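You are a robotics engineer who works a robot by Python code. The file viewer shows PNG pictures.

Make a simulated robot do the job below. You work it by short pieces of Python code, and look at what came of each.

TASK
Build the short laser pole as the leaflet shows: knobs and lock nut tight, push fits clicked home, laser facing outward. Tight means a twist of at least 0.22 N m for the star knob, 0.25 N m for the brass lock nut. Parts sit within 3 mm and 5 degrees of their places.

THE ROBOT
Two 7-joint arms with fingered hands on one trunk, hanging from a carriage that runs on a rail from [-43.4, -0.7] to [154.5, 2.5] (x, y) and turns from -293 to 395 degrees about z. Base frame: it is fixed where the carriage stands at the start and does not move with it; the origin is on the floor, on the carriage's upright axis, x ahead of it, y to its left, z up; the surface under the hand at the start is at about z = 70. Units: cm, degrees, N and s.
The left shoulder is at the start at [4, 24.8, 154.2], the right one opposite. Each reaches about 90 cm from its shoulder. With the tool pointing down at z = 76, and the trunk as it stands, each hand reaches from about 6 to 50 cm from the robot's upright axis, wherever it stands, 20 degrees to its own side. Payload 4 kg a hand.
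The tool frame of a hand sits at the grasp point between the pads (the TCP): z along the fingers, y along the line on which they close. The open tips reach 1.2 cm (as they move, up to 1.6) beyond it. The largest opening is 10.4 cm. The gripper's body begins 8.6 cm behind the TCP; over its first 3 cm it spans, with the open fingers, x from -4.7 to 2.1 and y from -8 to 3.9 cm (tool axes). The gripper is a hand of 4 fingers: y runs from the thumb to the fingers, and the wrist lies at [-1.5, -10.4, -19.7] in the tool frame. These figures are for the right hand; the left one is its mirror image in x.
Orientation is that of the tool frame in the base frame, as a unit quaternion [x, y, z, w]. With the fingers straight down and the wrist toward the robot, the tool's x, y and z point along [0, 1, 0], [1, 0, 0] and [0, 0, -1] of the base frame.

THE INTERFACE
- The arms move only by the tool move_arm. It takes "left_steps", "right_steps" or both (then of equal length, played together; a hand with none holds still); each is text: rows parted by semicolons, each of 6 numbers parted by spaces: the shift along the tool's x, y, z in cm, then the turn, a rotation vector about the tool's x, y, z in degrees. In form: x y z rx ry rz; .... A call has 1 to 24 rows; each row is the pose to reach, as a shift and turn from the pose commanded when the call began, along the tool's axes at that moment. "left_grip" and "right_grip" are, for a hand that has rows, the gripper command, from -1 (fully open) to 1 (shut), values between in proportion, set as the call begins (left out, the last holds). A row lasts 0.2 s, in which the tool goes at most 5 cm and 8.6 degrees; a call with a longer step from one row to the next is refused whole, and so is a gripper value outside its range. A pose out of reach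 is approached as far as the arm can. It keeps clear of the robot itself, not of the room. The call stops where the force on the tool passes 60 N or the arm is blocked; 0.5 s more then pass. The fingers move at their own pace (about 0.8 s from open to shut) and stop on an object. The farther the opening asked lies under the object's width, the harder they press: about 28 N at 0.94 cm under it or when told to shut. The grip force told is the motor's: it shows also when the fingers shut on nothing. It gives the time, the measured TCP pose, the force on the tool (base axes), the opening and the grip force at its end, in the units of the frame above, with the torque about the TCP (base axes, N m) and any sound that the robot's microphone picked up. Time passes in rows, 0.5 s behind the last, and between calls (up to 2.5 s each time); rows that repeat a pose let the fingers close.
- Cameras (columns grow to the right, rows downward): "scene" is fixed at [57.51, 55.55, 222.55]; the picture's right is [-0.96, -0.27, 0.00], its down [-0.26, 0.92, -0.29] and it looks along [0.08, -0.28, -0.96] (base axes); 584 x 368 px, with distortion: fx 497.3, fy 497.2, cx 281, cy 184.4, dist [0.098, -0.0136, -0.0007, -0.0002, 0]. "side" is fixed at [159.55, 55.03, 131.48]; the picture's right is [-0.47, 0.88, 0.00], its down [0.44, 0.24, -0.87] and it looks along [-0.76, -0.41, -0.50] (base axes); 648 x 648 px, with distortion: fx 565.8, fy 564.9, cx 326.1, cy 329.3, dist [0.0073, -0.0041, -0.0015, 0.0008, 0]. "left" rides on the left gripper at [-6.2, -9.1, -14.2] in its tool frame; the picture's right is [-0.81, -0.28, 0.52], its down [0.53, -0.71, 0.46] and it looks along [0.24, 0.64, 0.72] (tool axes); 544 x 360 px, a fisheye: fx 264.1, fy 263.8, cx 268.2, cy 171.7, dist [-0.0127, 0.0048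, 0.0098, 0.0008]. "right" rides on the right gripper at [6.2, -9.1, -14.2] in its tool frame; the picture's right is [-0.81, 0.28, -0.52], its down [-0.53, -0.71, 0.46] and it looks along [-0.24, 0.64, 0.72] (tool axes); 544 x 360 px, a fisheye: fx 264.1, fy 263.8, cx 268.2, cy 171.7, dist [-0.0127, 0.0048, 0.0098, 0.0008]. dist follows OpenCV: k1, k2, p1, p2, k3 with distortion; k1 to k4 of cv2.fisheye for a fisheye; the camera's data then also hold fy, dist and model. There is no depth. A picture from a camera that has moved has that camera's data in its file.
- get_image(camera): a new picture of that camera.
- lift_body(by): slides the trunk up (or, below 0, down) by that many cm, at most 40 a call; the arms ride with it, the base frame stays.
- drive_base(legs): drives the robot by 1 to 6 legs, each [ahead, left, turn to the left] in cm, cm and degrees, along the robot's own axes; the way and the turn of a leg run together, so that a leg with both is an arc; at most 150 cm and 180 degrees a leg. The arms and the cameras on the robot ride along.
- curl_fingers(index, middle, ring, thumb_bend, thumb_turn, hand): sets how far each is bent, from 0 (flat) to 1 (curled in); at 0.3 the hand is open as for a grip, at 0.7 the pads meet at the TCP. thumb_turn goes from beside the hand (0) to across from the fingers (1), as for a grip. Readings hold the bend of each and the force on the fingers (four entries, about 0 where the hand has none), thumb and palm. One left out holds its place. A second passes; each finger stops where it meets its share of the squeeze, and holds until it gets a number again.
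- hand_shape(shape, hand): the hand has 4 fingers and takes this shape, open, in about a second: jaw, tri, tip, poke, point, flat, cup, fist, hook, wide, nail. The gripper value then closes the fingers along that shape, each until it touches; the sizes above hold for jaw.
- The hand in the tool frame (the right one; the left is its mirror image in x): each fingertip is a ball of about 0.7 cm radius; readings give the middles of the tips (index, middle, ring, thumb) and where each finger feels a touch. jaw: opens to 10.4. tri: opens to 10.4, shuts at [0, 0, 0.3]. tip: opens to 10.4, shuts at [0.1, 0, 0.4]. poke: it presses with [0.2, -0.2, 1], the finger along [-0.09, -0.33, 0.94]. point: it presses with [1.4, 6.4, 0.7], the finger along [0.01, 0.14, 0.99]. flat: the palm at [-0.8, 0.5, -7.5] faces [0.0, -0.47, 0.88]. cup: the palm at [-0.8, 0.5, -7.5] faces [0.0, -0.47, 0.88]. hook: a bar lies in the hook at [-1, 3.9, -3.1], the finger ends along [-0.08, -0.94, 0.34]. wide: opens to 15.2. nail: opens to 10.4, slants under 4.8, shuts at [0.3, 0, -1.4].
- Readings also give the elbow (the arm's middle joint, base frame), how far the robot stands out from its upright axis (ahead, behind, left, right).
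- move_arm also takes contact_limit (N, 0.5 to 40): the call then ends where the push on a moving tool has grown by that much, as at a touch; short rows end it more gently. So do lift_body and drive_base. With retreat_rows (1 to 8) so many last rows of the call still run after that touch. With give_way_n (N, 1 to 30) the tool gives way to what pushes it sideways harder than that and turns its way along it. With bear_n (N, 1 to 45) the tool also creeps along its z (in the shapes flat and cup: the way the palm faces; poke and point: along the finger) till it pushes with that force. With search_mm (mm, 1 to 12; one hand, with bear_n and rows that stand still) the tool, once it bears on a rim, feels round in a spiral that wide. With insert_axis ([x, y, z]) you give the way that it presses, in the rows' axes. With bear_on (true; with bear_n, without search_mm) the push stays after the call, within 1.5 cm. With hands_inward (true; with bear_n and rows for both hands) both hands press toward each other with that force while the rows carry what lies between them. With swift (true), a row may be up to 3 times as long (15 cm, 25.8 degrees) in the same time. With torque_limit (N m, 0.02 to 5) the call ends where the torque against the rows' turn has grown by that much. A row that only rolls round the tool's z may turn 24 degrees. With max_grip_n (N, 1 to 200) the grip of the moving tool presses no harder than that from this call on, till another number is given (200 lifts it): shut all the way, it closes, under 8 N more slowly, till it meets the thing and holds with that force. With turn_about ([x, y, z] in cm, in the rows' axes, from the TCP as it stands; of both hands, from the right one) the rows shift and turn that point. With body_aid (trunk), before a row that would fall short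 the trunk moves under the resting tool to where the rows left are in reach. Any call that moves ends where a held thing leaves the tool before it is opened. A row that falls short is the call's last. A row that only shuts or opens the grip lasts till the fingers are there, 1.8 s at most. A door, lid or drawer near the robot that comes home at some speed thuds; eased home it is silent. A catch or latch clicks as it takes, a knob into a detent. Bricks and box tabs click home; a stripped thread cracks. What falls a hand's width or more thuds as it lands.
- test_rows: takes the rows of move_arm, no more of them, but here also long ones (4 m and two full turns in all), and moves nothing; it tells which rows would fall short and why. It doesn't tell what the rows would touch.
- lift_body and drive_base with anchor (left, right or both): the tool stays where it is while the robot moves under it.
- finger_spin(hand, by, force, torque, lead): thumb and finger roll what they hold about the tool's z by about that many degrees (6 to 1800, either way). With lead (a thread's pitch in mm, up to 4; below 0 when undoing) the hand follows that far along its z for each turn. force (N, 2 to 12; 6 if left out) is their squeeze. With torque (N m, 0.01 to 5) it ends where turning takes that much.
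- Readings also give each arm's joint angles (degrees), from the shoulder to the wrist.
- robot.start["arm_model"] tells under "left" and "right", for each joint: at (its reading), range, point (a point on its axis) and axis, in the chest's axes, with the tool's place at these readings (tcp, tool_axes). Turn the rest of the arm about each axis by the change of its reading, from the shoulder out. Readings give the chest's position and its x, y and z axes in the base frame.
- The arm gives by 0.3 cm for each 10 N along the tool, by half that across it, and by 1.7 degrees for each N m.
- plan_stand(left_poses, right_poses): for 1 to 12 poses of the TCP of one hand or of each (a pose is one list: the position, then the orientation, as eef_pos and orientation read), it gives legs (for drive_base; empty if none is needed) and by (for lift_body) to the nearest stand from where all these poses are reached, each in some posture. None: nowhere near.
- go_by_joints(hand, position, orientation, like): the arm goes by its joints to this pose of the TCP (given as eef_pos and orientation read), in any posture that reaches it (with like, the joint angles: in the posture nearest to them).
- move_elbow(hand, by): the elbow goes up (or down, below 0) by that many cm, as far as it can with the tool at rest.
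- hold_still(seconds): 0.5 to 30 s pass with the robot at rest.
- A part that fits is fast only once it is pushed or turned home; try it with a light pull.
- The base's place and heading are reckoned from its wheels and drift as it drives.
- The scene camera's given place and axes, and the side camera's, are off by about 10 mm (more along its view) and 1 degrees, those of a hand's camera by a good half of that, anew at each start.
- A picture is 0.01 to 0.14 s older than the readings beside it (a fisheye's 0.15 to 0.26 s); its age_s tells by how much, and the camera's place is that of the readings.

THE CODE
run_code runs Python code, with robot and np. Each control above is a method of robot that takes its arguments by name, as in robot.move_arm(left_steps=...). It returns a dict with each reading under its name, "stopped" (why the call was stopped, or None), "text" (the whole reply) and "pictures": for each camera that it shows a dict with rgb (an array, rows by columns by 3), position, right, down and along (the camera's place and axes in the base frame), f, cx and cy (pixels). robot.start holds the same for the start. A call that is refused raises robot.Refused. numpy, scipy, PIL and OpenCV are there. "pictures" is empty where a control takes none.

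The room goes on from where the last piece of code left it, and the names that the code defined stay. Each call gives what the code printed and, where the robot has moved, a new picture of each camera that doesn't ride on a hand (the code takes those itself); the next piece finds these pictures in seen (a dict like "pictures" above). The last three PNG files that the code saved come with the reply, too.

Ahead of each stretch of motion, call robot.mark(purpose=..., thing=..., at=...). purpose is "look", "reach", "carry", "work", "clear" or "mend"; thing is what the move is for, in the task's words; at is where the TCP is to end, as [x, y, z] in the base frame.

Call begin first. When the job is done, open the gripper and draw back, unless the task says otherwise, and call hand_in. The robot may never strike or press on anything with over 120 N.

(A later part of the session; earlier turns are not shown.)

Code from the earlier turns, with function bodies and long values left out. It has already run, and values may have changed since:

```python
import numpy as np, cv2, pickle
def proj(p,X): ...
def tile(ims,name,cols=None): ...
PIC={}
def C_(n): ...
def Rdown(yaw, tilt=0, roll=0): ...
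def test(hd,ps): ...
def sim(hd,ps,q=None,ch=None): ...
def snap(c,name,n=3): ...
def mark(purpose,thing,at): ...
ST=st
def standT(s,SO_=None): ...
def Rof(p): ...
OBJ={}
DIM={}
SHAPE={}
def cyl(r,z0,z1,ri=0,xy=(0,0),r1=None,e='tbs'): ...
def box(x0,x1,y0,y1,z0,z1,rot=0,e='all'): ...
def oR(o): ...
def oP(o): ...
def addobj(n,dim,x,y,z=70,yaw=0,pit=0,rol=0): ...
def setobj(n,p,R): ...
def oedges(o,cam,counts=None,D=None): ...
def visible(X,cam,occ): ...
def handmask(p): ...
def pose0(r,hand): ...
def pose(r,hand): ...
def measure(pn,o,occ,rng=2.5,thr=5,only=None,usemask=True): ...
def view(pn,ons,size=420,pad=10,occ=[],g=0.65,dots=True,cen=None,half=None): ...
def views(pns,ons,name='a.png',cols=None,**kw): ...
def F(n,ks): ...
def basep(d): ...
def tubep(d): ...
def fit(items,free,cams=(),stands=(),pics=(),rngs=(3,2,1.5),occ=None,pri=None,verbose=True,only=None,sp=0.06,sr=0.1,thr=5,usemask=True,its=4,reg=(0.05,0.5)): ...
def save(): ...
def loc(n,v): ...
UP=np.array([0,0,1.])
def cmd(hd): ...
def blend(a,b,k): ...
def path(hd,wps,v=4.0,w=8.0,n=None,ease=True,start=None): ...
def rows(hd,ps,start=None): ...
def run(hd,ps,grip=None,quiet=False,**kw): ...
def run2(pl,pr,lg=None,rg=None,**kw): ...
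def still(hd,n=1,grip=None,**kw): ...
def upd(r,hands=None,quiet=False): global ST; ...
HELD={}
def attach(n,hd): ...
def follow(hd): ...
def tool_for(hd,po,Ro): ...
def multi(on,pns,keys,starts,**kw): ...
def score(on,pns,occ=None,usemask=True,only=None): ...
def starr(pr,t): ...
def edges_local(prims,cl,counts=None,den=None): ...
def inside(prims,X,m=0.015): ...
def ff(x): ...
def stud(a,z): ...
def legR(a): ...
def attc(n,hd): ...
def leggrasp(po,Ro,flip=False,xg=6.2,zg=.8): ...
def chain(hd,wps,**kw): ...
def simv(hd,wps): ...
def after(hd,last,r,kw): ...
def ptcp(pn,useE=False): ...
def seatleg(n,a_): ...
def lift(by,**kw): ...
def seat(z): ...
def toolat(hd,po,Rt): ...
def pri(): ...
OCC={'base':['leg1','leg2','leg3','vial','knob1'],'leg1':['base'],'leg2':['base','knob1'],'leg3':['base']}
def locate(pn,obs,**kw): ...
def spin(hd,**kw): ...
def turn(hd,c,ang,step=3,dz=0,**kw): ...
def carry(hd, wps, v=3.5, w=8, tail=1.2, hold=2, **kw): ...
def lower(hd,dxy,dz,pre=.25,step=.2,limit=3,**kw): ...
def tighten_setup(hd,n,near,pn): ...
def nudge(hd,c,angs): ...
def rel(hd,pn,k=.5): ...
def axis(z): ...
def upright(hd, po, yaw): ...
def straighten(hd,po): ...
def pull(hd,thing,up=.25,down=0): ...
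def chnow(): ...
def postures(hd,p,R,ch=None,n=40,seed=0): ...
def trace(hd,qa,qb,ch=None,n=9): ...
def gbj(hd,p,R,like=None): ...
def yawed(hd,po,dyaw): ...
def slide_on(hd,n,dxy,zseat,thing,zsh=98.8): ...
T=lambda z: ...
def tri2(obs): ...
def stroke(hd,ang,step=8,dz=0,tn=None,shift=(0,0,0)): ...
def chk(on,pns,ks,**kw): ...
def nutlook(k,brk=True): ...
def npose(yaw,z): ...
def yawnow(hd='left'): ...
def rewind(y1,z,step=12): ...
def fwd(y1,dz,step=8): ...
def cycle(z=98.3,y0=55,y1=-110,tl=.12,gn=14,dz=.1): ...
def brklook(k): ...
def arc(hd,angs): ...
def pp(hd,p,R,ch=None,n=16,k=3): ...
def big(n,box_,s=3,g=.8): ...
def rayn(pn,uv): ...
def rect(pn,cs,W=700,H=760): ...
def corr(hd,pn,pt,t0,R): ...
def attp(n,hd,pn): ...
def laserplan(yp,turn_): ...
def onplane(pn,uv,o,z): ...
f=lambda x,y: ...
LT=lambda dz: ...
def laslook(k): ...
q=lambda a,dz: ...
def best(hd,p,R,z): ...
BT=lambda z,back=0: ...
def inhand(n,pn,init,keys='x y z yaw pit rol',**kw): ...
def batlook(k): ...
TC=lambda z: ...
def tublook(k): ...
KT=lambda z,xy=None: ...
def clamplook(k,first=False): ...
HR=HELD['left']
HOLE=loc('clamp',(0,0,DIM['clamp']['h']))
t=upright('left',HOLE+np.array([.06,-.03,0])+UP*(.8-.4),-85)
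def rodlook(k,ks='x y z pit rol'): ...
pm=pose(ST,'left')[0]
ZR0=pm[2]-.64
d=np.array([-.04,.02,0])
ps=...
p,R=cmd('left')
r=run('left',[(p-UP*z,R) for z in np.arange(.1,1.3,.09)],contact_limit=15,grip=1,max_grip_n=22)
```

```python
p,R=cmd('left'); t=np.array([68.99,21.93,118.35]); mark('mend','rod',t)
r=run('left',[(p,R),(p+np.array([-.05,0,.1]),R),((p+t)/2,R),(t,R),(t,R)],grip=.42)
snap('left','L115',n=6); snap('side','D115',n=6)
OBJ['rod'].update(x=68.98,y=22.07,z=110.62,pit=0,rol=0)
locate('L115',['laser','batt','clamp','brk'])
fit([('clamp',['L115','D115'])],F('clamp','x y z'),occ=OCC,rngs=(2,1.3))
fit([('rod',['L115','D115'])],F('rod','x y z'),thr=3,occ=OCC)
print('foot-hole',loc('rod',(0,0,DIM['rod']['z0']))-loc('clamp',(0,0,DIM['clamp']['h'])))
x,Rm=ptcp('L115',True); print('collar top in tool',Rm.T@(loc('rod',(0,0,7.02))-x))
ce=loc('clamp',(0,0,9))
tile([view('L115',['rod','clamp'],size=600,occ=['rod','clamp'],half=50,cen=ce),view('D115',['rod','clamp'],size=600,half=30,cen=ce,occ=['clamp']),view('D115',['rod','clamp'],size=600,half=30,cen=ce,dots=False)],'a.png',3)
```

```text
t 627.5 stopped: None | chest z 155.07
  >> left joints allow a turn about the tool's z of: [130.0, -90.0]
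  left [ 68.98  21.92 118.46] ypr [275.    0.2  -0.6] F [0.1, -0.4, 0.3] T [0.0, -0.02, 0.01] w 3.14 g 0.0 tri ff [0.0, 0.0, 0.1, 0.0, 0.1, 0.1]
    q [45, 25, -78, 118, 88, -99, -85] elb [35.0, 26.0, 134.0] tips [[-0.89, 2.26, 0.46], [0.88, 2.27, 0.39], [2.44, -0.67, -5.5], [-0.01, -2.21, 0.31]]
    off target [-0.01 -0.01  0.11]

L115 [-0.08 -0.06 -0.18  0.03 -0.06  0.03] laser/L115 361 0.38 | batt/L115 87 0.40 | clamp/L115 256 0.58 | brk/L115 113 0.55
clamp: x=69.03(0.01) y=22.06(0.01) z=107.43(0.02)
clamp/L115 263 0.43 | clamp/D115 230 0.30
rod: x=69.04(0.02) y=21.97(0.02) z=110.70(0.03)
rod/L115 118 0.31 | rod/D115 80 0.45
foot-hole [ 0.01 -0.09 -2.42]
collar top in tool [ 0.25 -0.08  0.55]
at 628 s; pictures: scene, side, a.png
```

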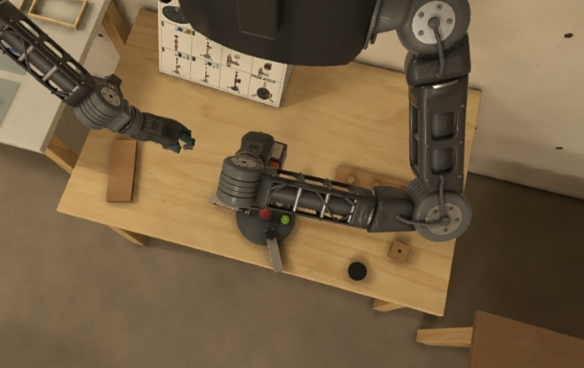

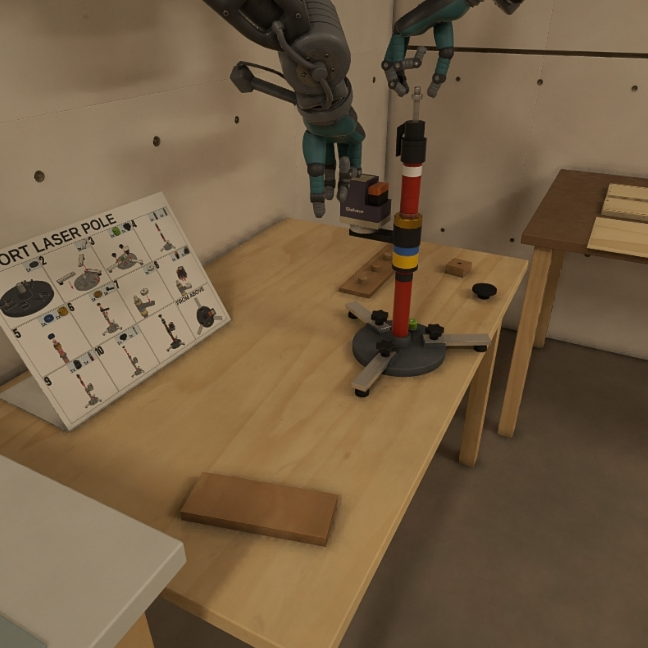

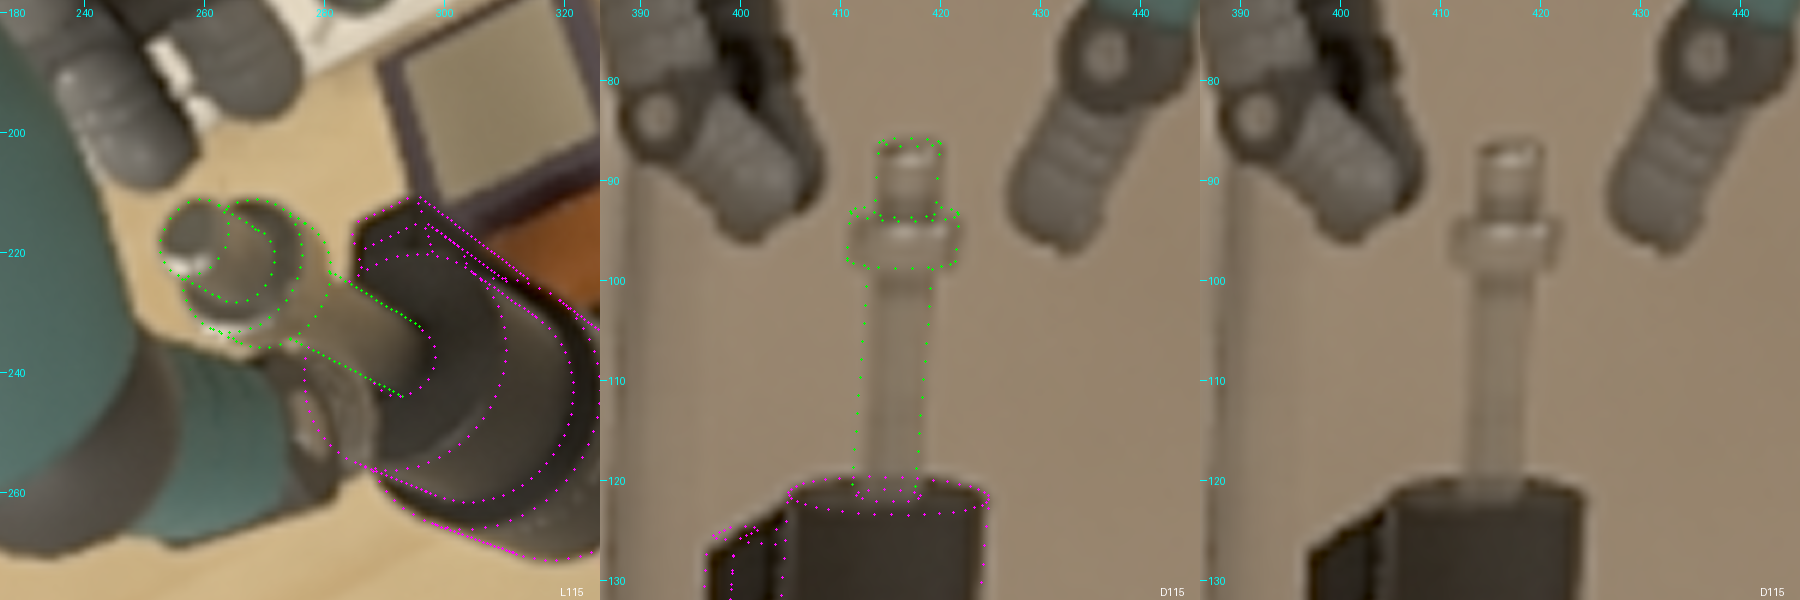

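```python
p,R=cmd('left'); t=p+R[:,0]*.18+UP*.05
r=run('left',[(t,R)]*2,quiet=True)
r=still('left',2,grip=1,max_grip_n=20)
p,R=cmd('left'); mark('work','rod',p-UP*.3)
r=run('left',[(p-UP*z,R) for z in np.arange(.1,1.15,.1)],contact_limit=18)
snap('side','D116',n=6); snap('left','L116')
tile([view('L116',['rod','clamp'],size=600,occ=['rod','clamp'],half=50,cen=ce),view('D116',['rod','clamp'],size=600,half=30,cen=ce,occ=['clamp']),view('D116',['rod','clamp'],size=600,half=30,cen=ce,dots=False)],'a.png',3)
```

```text
t 630.0 stopped: None | chest z 155.08
  >> left joints allow a turn about the tool's z of: [130.0, -90.0]
  left [ 69.18  22.12 118.44] ypr [275.    0.2  -0.7] F [0.5, -0.8, 2.4] T [-0.03, 0.0, 0.03] w 0.48 g 7.4 tri ff [2.0, 4.0, 0.0, 0.1, 5.3, 0.1]
    q [46, 25, -78, 118, 89, -99, -85] elb [35.0, 26.0, 134.0] tips [[-0.77, 0.8, 0.26], [0.9, 0.61, 0.5], [2.51, -0.73, -5.89], [0.02, -1.25, 0.32]]
     left_mean force [0.29, 0.01, 0.91]
     left_touch [[-0.58, 0.49, 0.68], [0.54, 0.43, 1.11], None, [-0.05, -0.75, 0.49]]
    off target [0.02 0.11 0.05]
t 632.3 stopped: stopped in row 9 (left hand): the force on the tool changed by as much as was asked; the commanded pose now lies on the row's line, as far along as the tool got | chest z 155.05
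  >> left joints allow a turn about the tool's z of: [130.0, -90.0] | stopped in row 9 (left hand): the force on the tool changed by as much as was asked; the commanded pose now lies on the row's line, as far along as the tool got
  left [ 69.25  22.01 118.53] ypr [275.    0.1  -0.8] F [0.1, 1.0, 3.3] T [-0.1, 0.06, 0.04] w 0.0 g 20.2 tri ff [13.8, 0.1, 0.1, 0.1, 16.5, 0.0]
    q [46, 24, -78, 118, 89, -99, -85] elb [35.0, 26.0, 134.0] tips [[-1.15, 0.74, 0.45], [1.0, -0.48, -0.01], [2.56, -0.33, -6.49], [0.03, -0.68, 0.21]]
     left_touch [[-0.75, 0.74, 0.89], None, None, [0.06, -0.25, 0.27]]
    off target [ 0.08 -0.04  1.22]
at 632 s; pictures: scene, side, a.png
```

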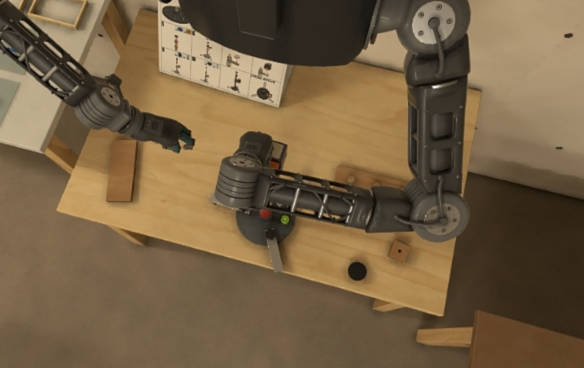

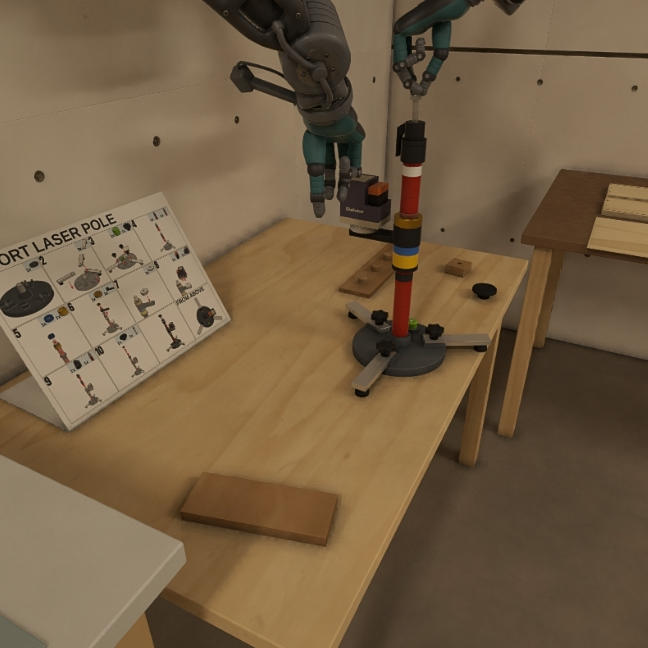

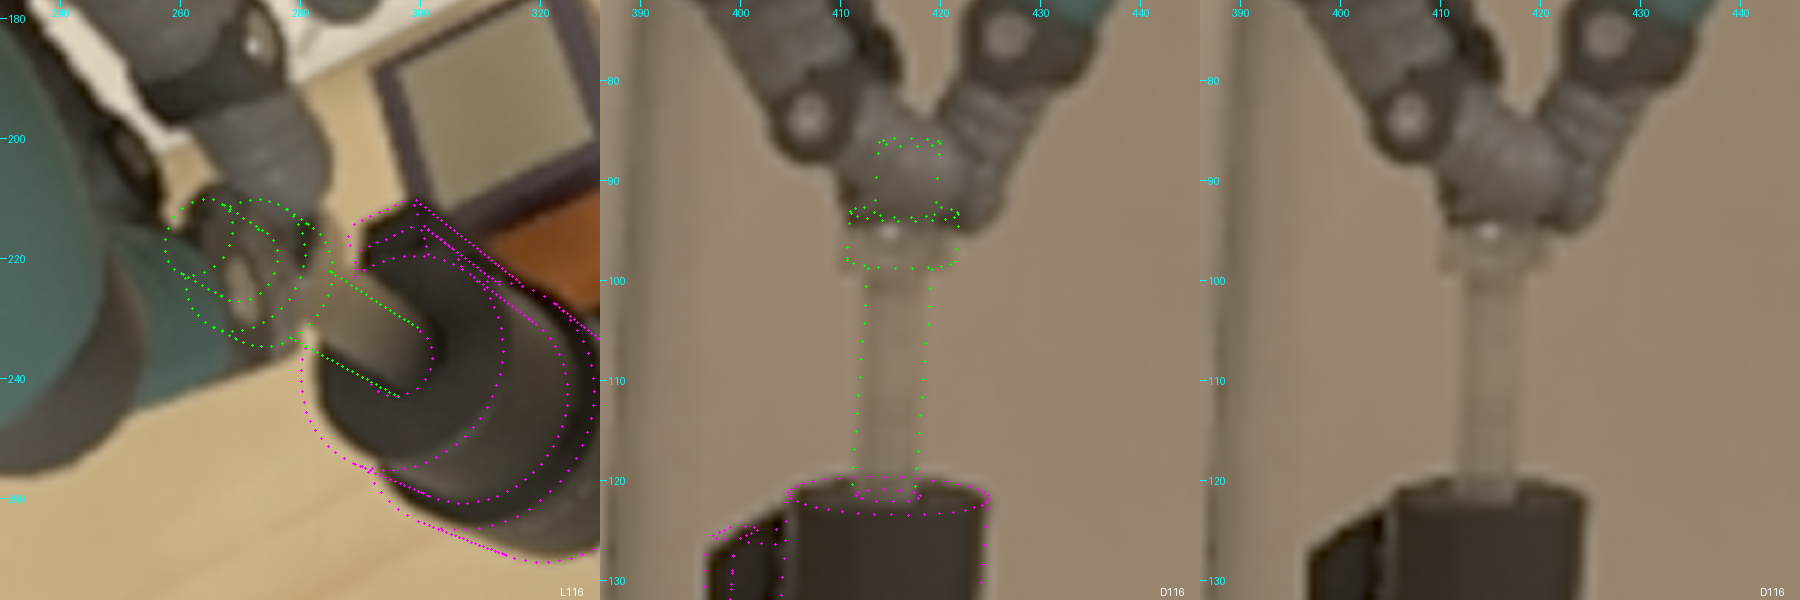

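```python
HELD.pop('left',None); save()
pl=[n for n in ['L57','L60','L61','L62','L105','L108','L111','L38','L39','L0'] if 20<proj(C_(n),loc('head',(0,0,1)))[0][0]<520 and 20<proj(C_(n),loc('head',(0,0,1)))[0][1]<340]
print(pl, SHAPE['head'](DIM['head']))
fit([('head',pl+['D116','S108'])],F('head','x y')+F('@head','r z1 h br'),rngs=(2,1.3))
p,R=cmd('left')
for yw in (70,85):
    RH=Rdown(yw); gH=loc('head',(0,0,1.88))-RH@np.array([0,-.15,.37])
    wl=[(p+UP*2.3,R),(np.array([61,25,119.5]),Rdown(-72)),(np.array([47,30,103.]),Rdown(-5)),(gH+UP*8,Rdown(yw-8)),(gH+UP*2.6,RH)]
    ps=[(p,R)]*2+path('left',wl,n=21)+[wl[-1]]
    sim('left',ps+[(gH,RH)]); test('left',ps[1:]+[(gH,RH)])
tile([view(n,['head'],size=330,g=.55,pad=8) for n in pl[:8]+['D116','S108']],'b.png',5)
```

```text
['L57', 'L60', 'L61', 'L105', 'L108', 'L111', 'L38', 'L39', 'L0'] [('cyl', 2.7479236896152757, 2.7479236896152757, np.float64(1.5303691602652738), np.float64(2.12327944411111), 0, (0, 0), 'tbs'), ('cyl', 1.2962166748953445, 1.2962166748953445, 0, np.float64(1.5303691602652738), 0, (0, 0), 'bs')]
head: x=38.02(0.01) y=31.03(0.01)
@head: r=2.73(0.01) z1=1.51(0.02) h=2.23(0.02) br=1.36(0.02)
head/L57 112 0.37 | head/L60 112 0.24 | head/L61 112 0.26 | head/L105 88 0.37 | head/L108 96 0.34 | head/L111 103 0.65 | head/L38 73 0.38 | head/L39 49 0.34 | head/L0 90 0.15 | head/D116 88 0.23 | head/S108 60 0.24
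sim err 0.01 margin 19 elbow ymin 2 [  -1.   11.    3.   32.  102.  -24. -116.] [ 40.   7. 123.]
test: every row is in reach
left fingertips at the last pose, as now bent (base frame): [[39.3, 31.4, 71.9], [37.0, 31.1, 72.3], [35.5, 31.6, 78.8], [37.8, 30.5, 72.1]]
sim err 0.01 margin 19 elbow ymin -1 [  0.  23. -41.  37.  42.   9.  -2.] [ 36.   6. 124.]
test: every row is in reach
left fingertips at the last pose, as now bent (base frame): [[39.1, 31.8, 71.9], [37.0, 30.9, 72.3], [35.5, 31.0, 78.8], [37.9, 30.5, 72.1]]
at 632 s; pictures: scene, side, b.png
```

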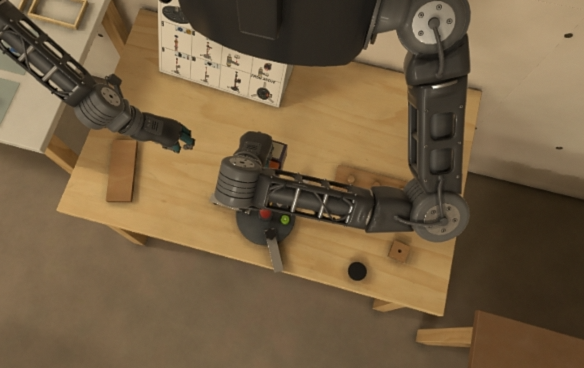

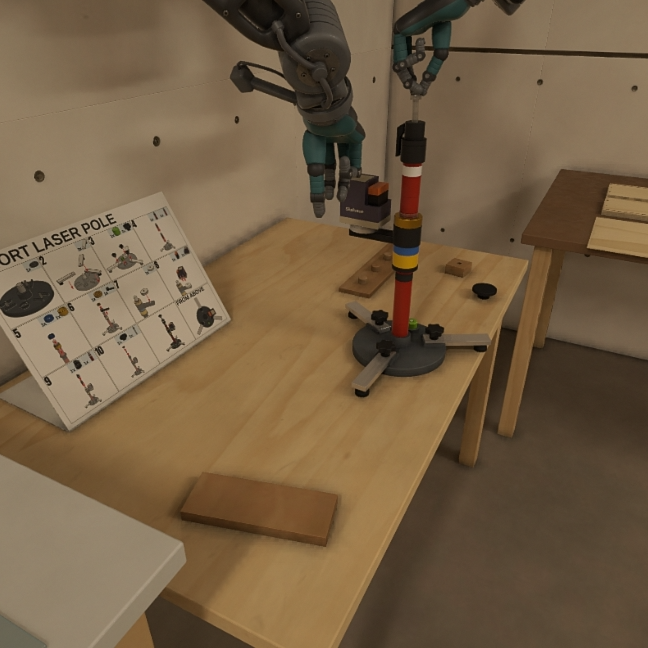

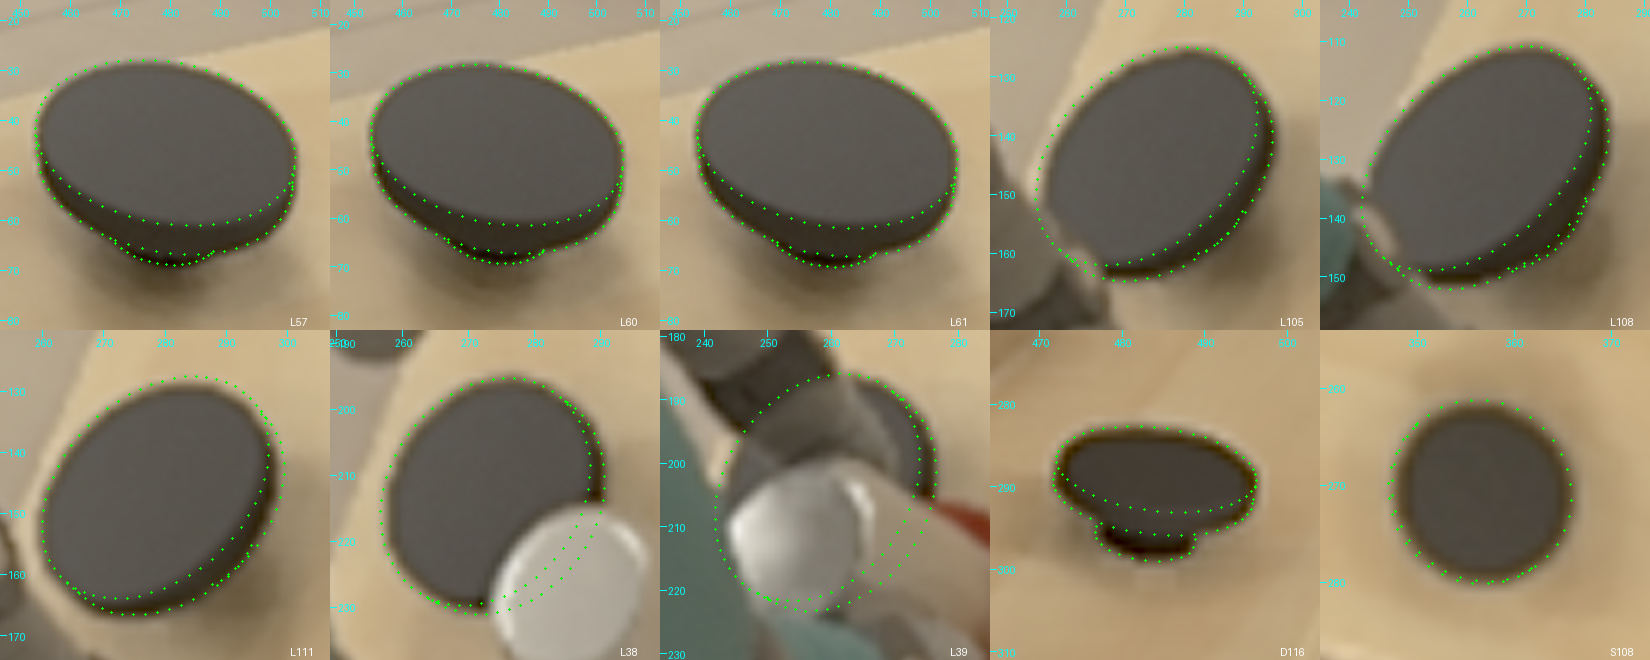

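```python
RH=Rdown(70); gH=loc('head',(0,0,2.02))-RH@np.array([0,-.15,.37])
p,R=cmd('left')
wl=[(p+UP*2.5,R),(np.array([61,25,120.]),Rdown(-72)),(np.array([47,30,103.]),Rdown(-5)),(gH+UP*8,Rdown(62)),(gH+UP*2.2,RH)]
ps=[(p,R)]*2+path('left',wl,n=21)+[wl[-1]]
st=[np.linalg.norm(a[0]-b[0]) for a,b in zip(ps,ps[1:])]; print(max(st),[x_[0].round(1).tolist() for x_ in ps[:6]])
mark('reach','head plate',gH)
try:
    r=run('left',ps,grip=-.48)
except robot.Refused as ex: print(ex); raise
snap('left','L117'); snap('side','D117',n=6); snap('scene','S117'); locate('L117',['head']); x,Rm=ptcp('L117',True); print('grip point in tool',Rm.T@(loc('head',(0,0,2.02))-x))
fit([('clamp',['D117','S117'])],F('clamp','x y z'),occ=OCC,rngs=(2,1.3)); fit([('rod',['D117','S117'])],F('rod','x y z'),thr=3,occ=OCC)
tile([view('L117',['head'],size=500,pad=25),view('D117',['rod','clamp'],size=500,occ=['clamp']),view('S117',['rod','clamp'],size=500,occ=['clamp'],dots=False)],'a.png',3)
```

```text
4.234992956091979 [[69.2, 22.0, 118.5], [69.2, 22.0, 118.5], [69.2, 22.0, 121.0], [65.8, 23.3, 120.7], [61.8, 24.7, 120.2], [59.0, 25.7, 119.2]]
t 638.7 stopped: None | chest z 155.07
  >> left joints allow a turn about the tool's z of: [40.0, -140.0]
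  left [37.99 31.26 74.69] ypr [70.2 -0.1 -0.2] F [-0.1, 0.6, -1.1] T [0.01, 0.0, 0.01] w 7.75 g 0.2 tri ff [0.0, 0.0, 0.0, 0.0, 0.0, 0.1]
    q [-6, 21, -20, 46, 114, -15, -103] elb [36.0, 3.0, 124.0] tips [[-0.87, 4.52, 0.39], [0.86, 4.49, 0.47], [2.48, -0.7, -5.5], [-0.06, -4.51, 0.29]]
    off target [-0.08  0.09 -0.06]

L117 [-0.09  0.03  0.03  0.04  0.08  0.04] head/L117 68 0.17
grip point in tool [-0.25 -0.16  2.59]
clamp: x=68.94(0.02) y=22.04(0.02) z=107.40(0.02)
clamp/D117 230 0.34 | clamp/S117 153 0.43
rod: x=68.93(0.04) y=22.05(0.02) z=110.61(0.03)
rod/D117 80 0.26 | rod/S117 54 0.41
at 639 s; pictures: scene, side, a.png
```

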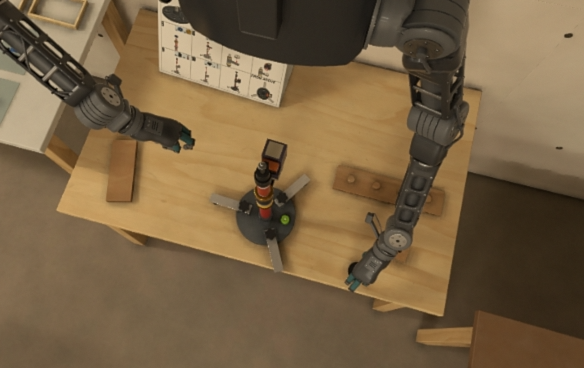

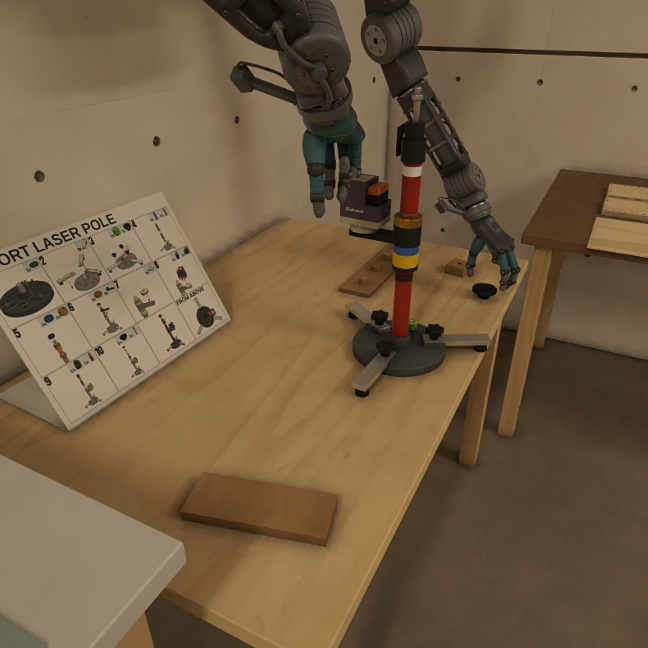

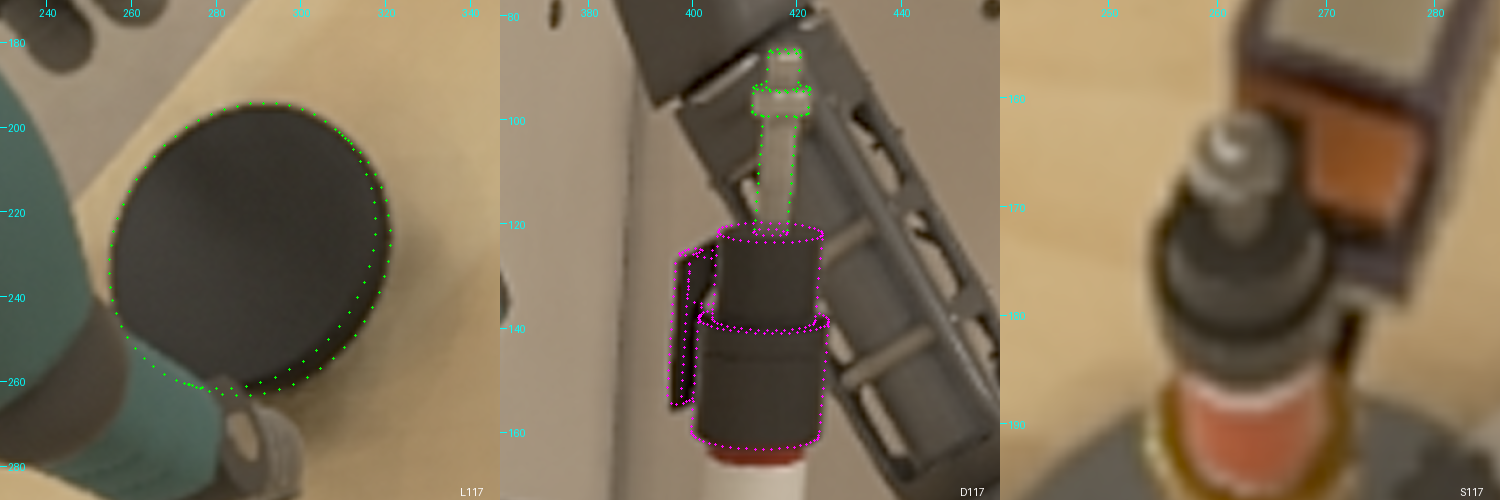

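```python
g=corr('left','L117',loc('head',(0,0,2.02)),(0,-.15,.37),RH)
r=run('left',path('left',[(g+UP*.9,RH),(g,RH)],n=5)+[(g,RH)])
snap('left','L118'); snap('side','D118'); locate('L118',['head']); x,Rm=ptcp('L118',True); e=Rm.T@(loc('head',(0,0,2.02))-x); print('grip point in tool',e)
if abs(e[2]-.37)<.16 and abs(e[0])<.25:
    r=still('left',2,grip=1,max_grip_n=16)
    snap('left','L119'); snap('side','D119'); PIC['L119']['E']=PIC['L118']['E'].copy()
    fit([('head',['L119'])],F('head','x y')); attp('head','left','L119')
    tile([view('L119',['head'],size=500,pad=25),view('D119',['head'],size=500,pad=14)],'a.png',2)
else: tile([view('L118',['head'],size=500,pad=25),view('D118',['head'],size=500,pad=18)],'a.png',2)
```

```text
t 640.3 stopped: None | chest z 155.07
  >> left joints allow a turn about the tool's z of: [20.0, -50.0]
  left [38.08 31.15 72.44] ypr [70.2 -0.1 -0.2] F [-0.5, 0.1, 0.1] T [0.02, 0.04, 0.0] w 7.75 g 0.0 tri ff [0.0, 0.0, 0.0, 0.0, 0.0, 0.0]
    q [-1, 15, -10, 32, 118, -21, -120] elb [39.0, 7.0, 123.0] tips [[-0.87, 4.52, 0.39], [0.86, 4.49, 0.47], [2.48, -0.7, -5.5], [-0.06, -4.51, 0.29]]
    off target [-0.15 -0.02 -0.03]

L118 [ 0.01  0.04  0.05  0.07 -0.   -0.01] head/L118 53 0.16
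grip point in tool [ 0.06 -0.19  0.35]
t 642.2 stopped: None | chest z 155.07
  >> left joints allow a turn about the tool's z of: [20.0, -50.0]
  left [38.1  31.11 72.44] ypr [70.2 -0.1 -0.2] F [0.1, 0.4, 2.1] T [0.0, -0.01, 0.02] w 4.62 g 16.3 tri ff [6.5, 7.5, 0.0, 0.0, 14.4, 0.0]
    q [-1, 15, -10, 32, 117, -21, -119] elb [39.0, 7.0, 123.0] tips [[-0.92, 2.96, 0.45], [0.85, 2.98, 0.33], [2.47, -0.74, -5.99], [0.09, -3.29, 0.3]]
     left_mean force [0.07, 0.13, 0.22]
     left_touch [[-0.86, 2.5, 0.48], [0.78, 2.53, 0.47], None, [0.11, -2.82, 0.36]]
    off target [-0.07 -0.05 -0.02]
head: x=38.06(0.01) y=31.05(0.02)
head/L119 36 0.11
in hand head [ 0.05 -0.15  2.38]
at 642 s; pictures: scene, side, a.png
```

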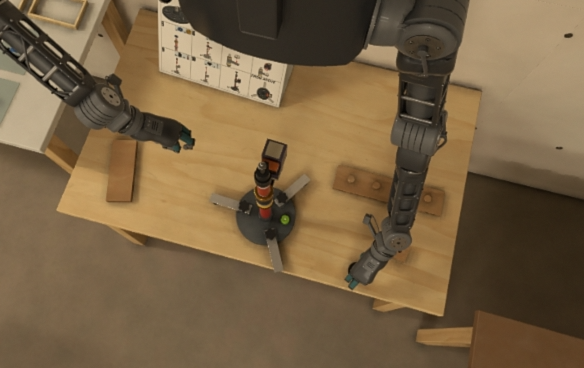

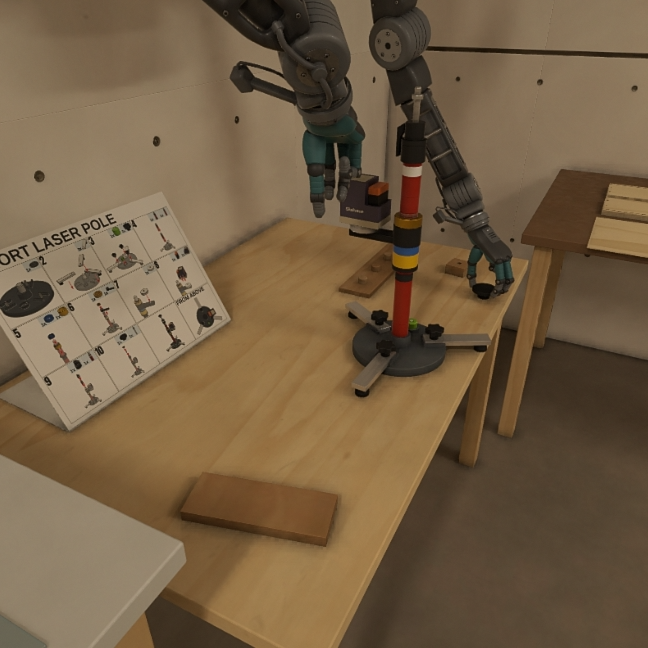

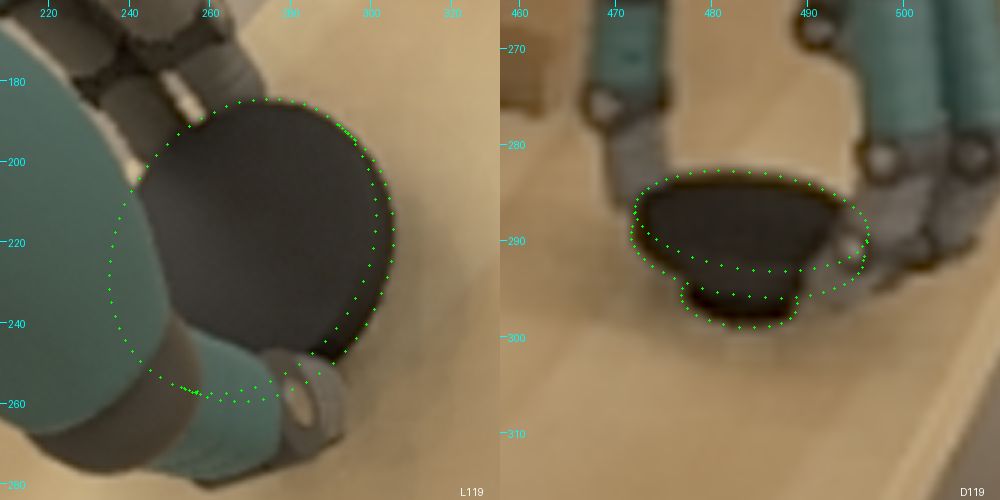

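```python
HH=HELD['left']; PIN=loc('rod',(0,0,8.05)); print(PIN)
t=upright('left',PIN+np.array([.03,0,.65]),-80); p,R=cmd('left')
ps=carry('left',[(p+UP*7+np.array([1,0,0]),Rdown(64)),(np.array([46,30,104.]),Rdown(-5)),(np.array([60.5,25.5,122.]),Rdown(-70)),t],v=4.3,w=8.3,tail=.9,hold=1)
print(len(ps)); sim('left',ps); test('left',ps[:24]); print([x_[0].round(1).tolist() for x_ in ps[14:]])
if len(ps)<=24:
    mark('carry','head plate',t[0]-UP*1.7)
    r=run('left',ps)
    def headlook(k,ks='x y z pit rol'):
        for c_,n in [('left','L'),('side','D')]: snap(c_,n+str(k),n=6)
        OCC['clamp']=['rod','head']; OCC['rod']=['clamp','head']; OCC['laser']=['batt','tubeC','clamp','head']; OCC['batt']=['laser','tubeC','clamp','head']; OCC['brk']=['nut','tubeB','disc','laser','batt','tubeC','clamp','head']
        x,Rm=ptcp('L%d'%k,True); setobj('head',x+Rm@HH[1],Rm@HH[2])
        locate('L%d'%k,['laser','batt','clamp','brk','tubeC','nut'])
        x,Rm=ptcp('L%d'%k,True); setobj('head',x+Rm@HH[1],Rm@HH[2]); print('predicted',oP(OBJ['head']))
        fit([('clamp',['L%d'%k,'D%d'%k])],F('clamp','x y z'),occ=OCC,rngs=(2,1.3))
        fit([('rod',['L%d'%k,'D%d'%k])],F('rod','x y z'),thr=3,occ=OCC,rngs=(2,1.3))
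        fit([('head',['L%d'%k,'D%d'%k])],F('head',ks))
        print('boss-pin top',oP(OBJ['head'])-loc('rod',(0,0,8.05)))
        ce=loc('clamp',(0,0,10))
        tile([view('L%d'%k,['head','rod','clamp'],size=600,occ=['rod','head','clamp'],half=65,cen=ce),view('D%d'%k,['head','rod','clamp'],size=600,half=36,cen=ce,occ=['head','clamp']),view('D%d'%k,['rod'],size=600,half=36,cen=ce,dots=False)],'a.png',3)
    headlook(120)
```

```text
[ 68.93  22.05 118.66]
23
sim err 0.01 margin 17 elbow ymin 1 [ 57.  28. -84. 122.  97. -90. -79.] [ 34.  29. 139.]
test: every row is in reach
left fingertips at the last pose, as now bent (base frame): [[68.7, 18.9, 121.2], [70.4, 19.2, 121.2], [71.4, 23.0, 127.6], [68.5, 25.1, 121.3]]
[[52.0, 28.4, 115.5], [53.9, 27.8, 117.9], [55.9, 27.1, 119.9], [58.2, 26.3, 121.3], [60.8, 25.4, 122.0], [64.6, 23.8, 122.4], [68.4, 22.2, 122.6], [68.9, 21.9, 121.9], [68.9, 21.9, 121.7]]
t 647.4 stopped: None | chest z 155.02
  >> left joints allow a turn about the tool's z of: [130.0, -70.0]
  left [ 68.99  21.88 121.56] ypr [280.1  -0.2   0. ] F [-0.5, 0.5, 0.4] T [-0.01, 0.0, -0.03] w 4.41 g 16.4 tri ff [6.8, 8.7, 0.0, 0.0, 14.8, 0.1]
    q [58, 28, -85, 122, 97, -89, -78] elb [33.0, 30.0, 139.0] tips [[-0.77, 2.84, 0.35], [0.78, 2.95, 0.42], [2.49, -0.34, -6.63], [0.09, -3.29, 0.3]]
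     left_touch [[-0.84, 2.5, 0.32], [0.74, 2.51, 0.43], None, [-0.05, -2.76, 0.39]]
    off target [ 0.05 -0.03 -0.12]

L120 [-0.04 -0.06 -0.02 -0.05 -0.02 -0.05] laser/L120 352 0.34 | batt/L120 85 0.34 | clamp/L120 265 0.40 | brk/L120 107 0.41 | tubeC/L120 52 0.93 | nut/L120 93 0.71
predicted [ 68.91  22.01 119.36]
clamp: x=68.95(0.01) y=22.06(0.01) z=107.40(0.02)
clamp/L120 267 0.43 | clamp/D120 231 0.28
rod: x=68.95(0.02) y=22.08(0.02) z=110.60(0.03)
rod/L120 47 0.33 | rod/D120 80 0.20
head: x=69.01(0.02) y=22.00(0.03) z=119.30(0.02) pit=-0.85(0.52) rol=-0.47(0.59)
head/L120 38 0.16 | head/D120 80 0.25
boss-pin top [ 0.06 -0.08  0.64]
at 647 s; pictures: scene, side, a.png
```

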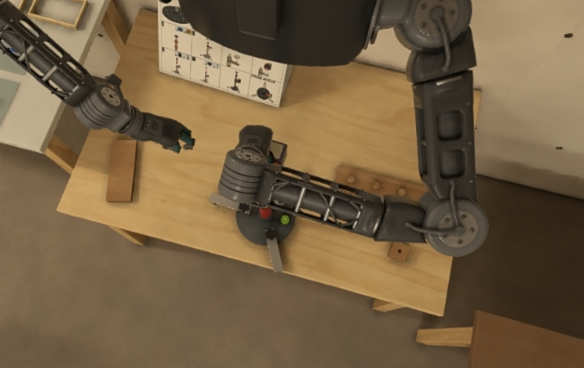

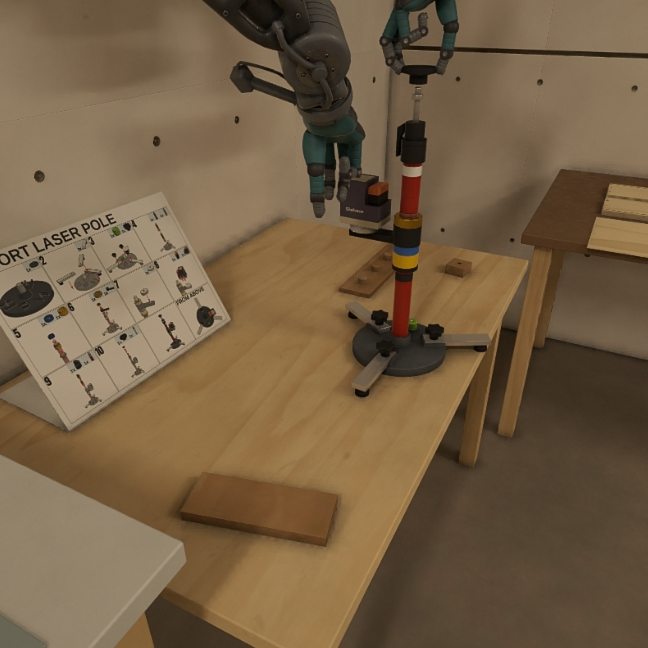

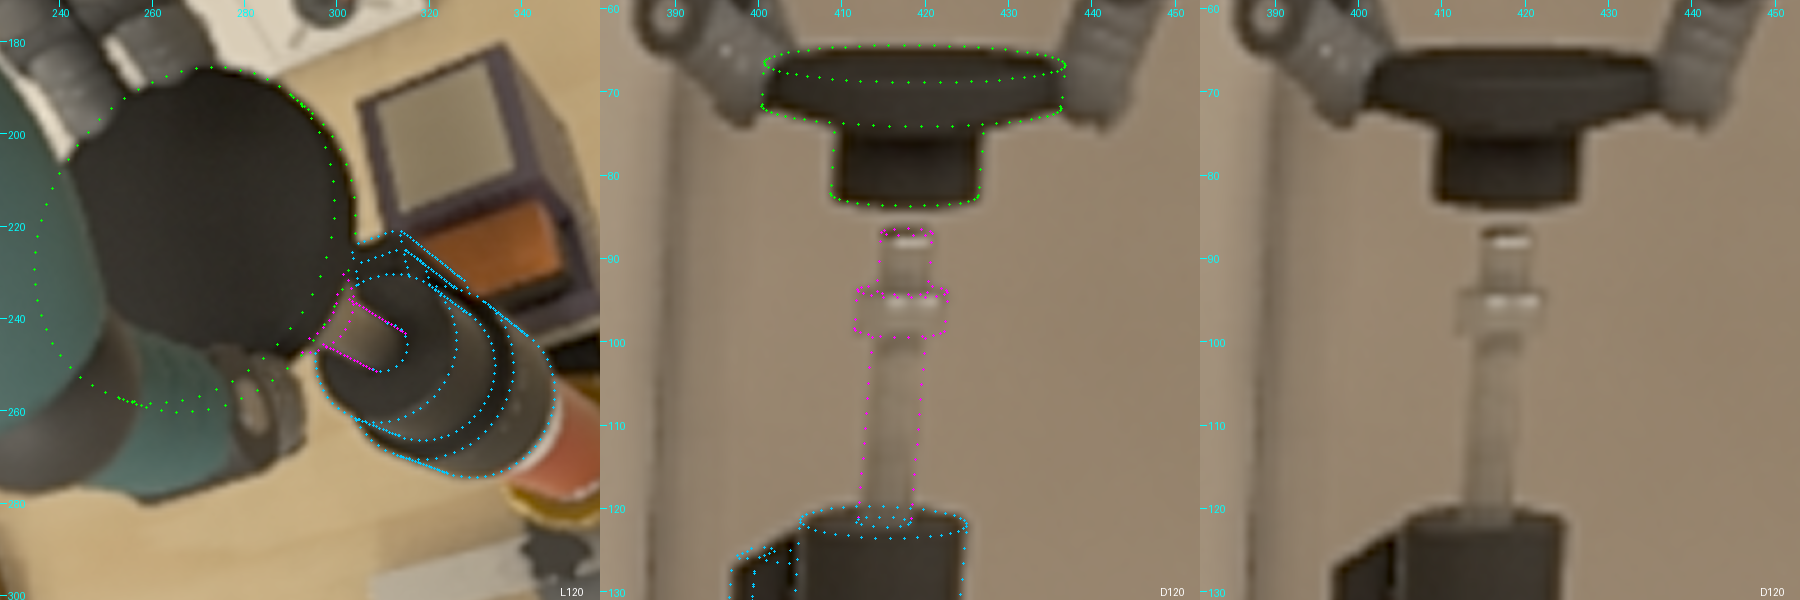

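```python
p,R=cmd('left'); pm=pose(ST,'left')[0]; print(p,pm); ZH0=pm[2]-.64
d=np.array([-.02,.07,0])
ps=[(p+d-UP*z,R) for z in np.r_[.15,.35,.5,.65,.8,.95,1.1,1.25,1.4,1.52,1.64,1.76,1.88,2.0,2.1]]
r=run('left',ps,contact_limit=7)
print('depth',ZH0-pose(r,'left')[0][2])
headlook(121)
```

```text
[ 68.96  21.9  121.63] [ 68.99  21.88 121.56]
t 650.9 stopped: stopped in row 15 (left hand): the force on the tool changed by as much as was asked; the commanded pose now lies on the row's line, as far along as the tool got | chest z 155.02
  >> left joints allow a turn about the tool's z of: [130.0, -80.0] | heard: snap | stopped in row 15 (left hand): the force on the tool changed by as much as was asked; the commanded pose now lies on the row's line, as far along as the tool got
  left [ 69.12  21.99 120.06] ypr [280.2  -0.4  -0.2] F [-0.2, -0.8, 2.2] T [0.0, 0.01, 0.01] w 4.43 g 15.7 tri ff [7.0, 8.6, 0.0, 0.0, 15.2, 0.0]
    q [57, 27, -86, 121, 95, -88, -80] elb [34.0, 29.0, 139.0] tips [[-0.77, 2.84, 0.35], [0.83, 2.81, 0.44], [2.49, -0.34, -6.63], [0.09, -3.29, 0.3]]
     left_touch [[-0.76, 2.51, 0.4], [0.82, 2.49, 0.35], None, [0.06, -2.82, 0.47]]
    off target [0.18 0.02 0.53]
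depth 0.8599999999999994

L121 [-0.07  0.05 -0.    0.01 -0.04  0.01] laser/L121 353 0.30 | batt/L121 90 0.35 | clamp/L121 265 0.54 | brk/L121 104 0.36 | tubeC/L121 65 0.71 | nut/L121 91 0.59
predicted [ 69.01  22.   117.65]
clamp: x=68.98(0.01) y=22.06(0.01) z=107.40(0.02)
clamp/L121 262 0.45 | clamp/D121 226 0.33
rod: x=69.02(0.04) y=22.09(0.03) z=110.67(0.09)
rod/L121 20 0.15 | rod/D121 41 0.18
head: x=69.06(0.03) y=22.10(0.03) z=117.73(0.02) pit=-1.08(0.50) rol=-0.67(0.65)
head/L121 34 0.18 | head/D121 73 0.14
boss-pin top [ 0.04  0.   -0.99]
at 651 s; pictures: scene, side, a.png
```

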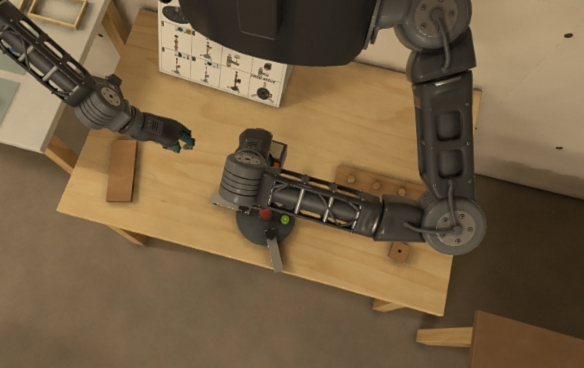

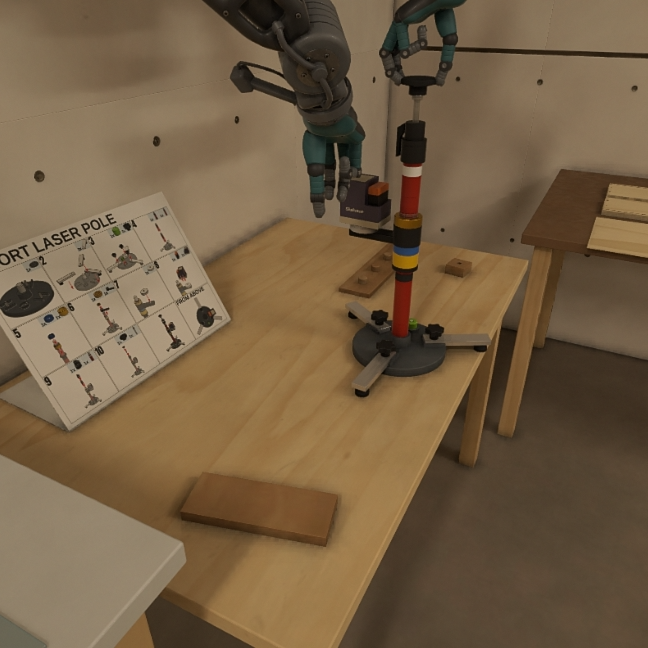

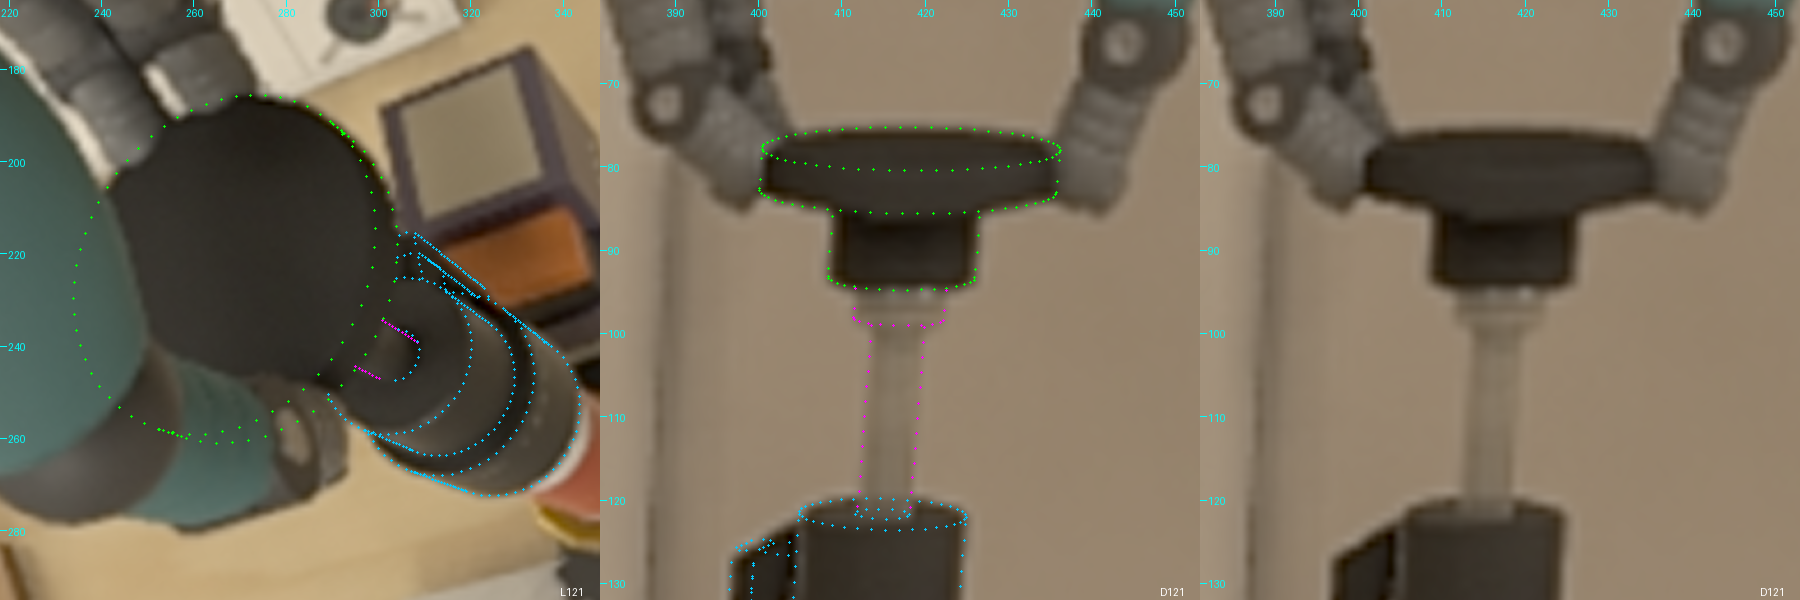

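```python
r=pull('left','head plate',up=.4)
snap('side','D122',n=6)
o=dict(OBJ['rod']); oh=dict(OBJ['head'])
OBJ['head']['z']+=.3; OBJ['rod']['z']+=.3
fit([('head',['D122'])],F('head','y z')); fit([('rod',['D122'])],F('rod','y z'),thr=3,occ=OCC)
ce=loc('clamp',(0,0,9.5))
tile([view(n,['rod'],size=600,half=30,cen=ce,dots=False) for n in('D121','D122')],'a.png',2)
```

```text
t 651.8 stopped: None | chest z 155.02
  >> left joints allow a turn about the tool's z of: [130.0, -80.0]
  left [ 69.17  21.9  120.44] ypr [280.2  -0.2  -0.1] F [0.3, -0.1, -0.7] T [-0.01, -0.04, 0.02] w 4.43 g 15.4 tri ff [6.5, 8.5, 0.0, 0.0, 14.5, 0.0]
    q [57, 28, -86, 121, 96, -89, -80] elb [34.0, 29.0, 139.0] tips [[-0.77, 2.84, 0.35], [0.83, 2.81, 0.44], [2.49, -0.34, -6.63], [0.09, -3.29, 0.3]]
     left_mean force [0.03, -0.33, -0.66]
     left_touch [[-0.79, 2.55, 0.44], [0.82, 2.52, 0.44], None, [-0.06, -2.8, 0.46]]
    off target [ 0.05 -0.09 -0.02]
head: y=22.08(0.04) z=118.10(0.02)
head/D122 75 0.21
rod: y=22.07(0.03) z=110.94(0.04)
rod/D122 51 0.20
at 652 s; pictures: scene, side, a.png
```

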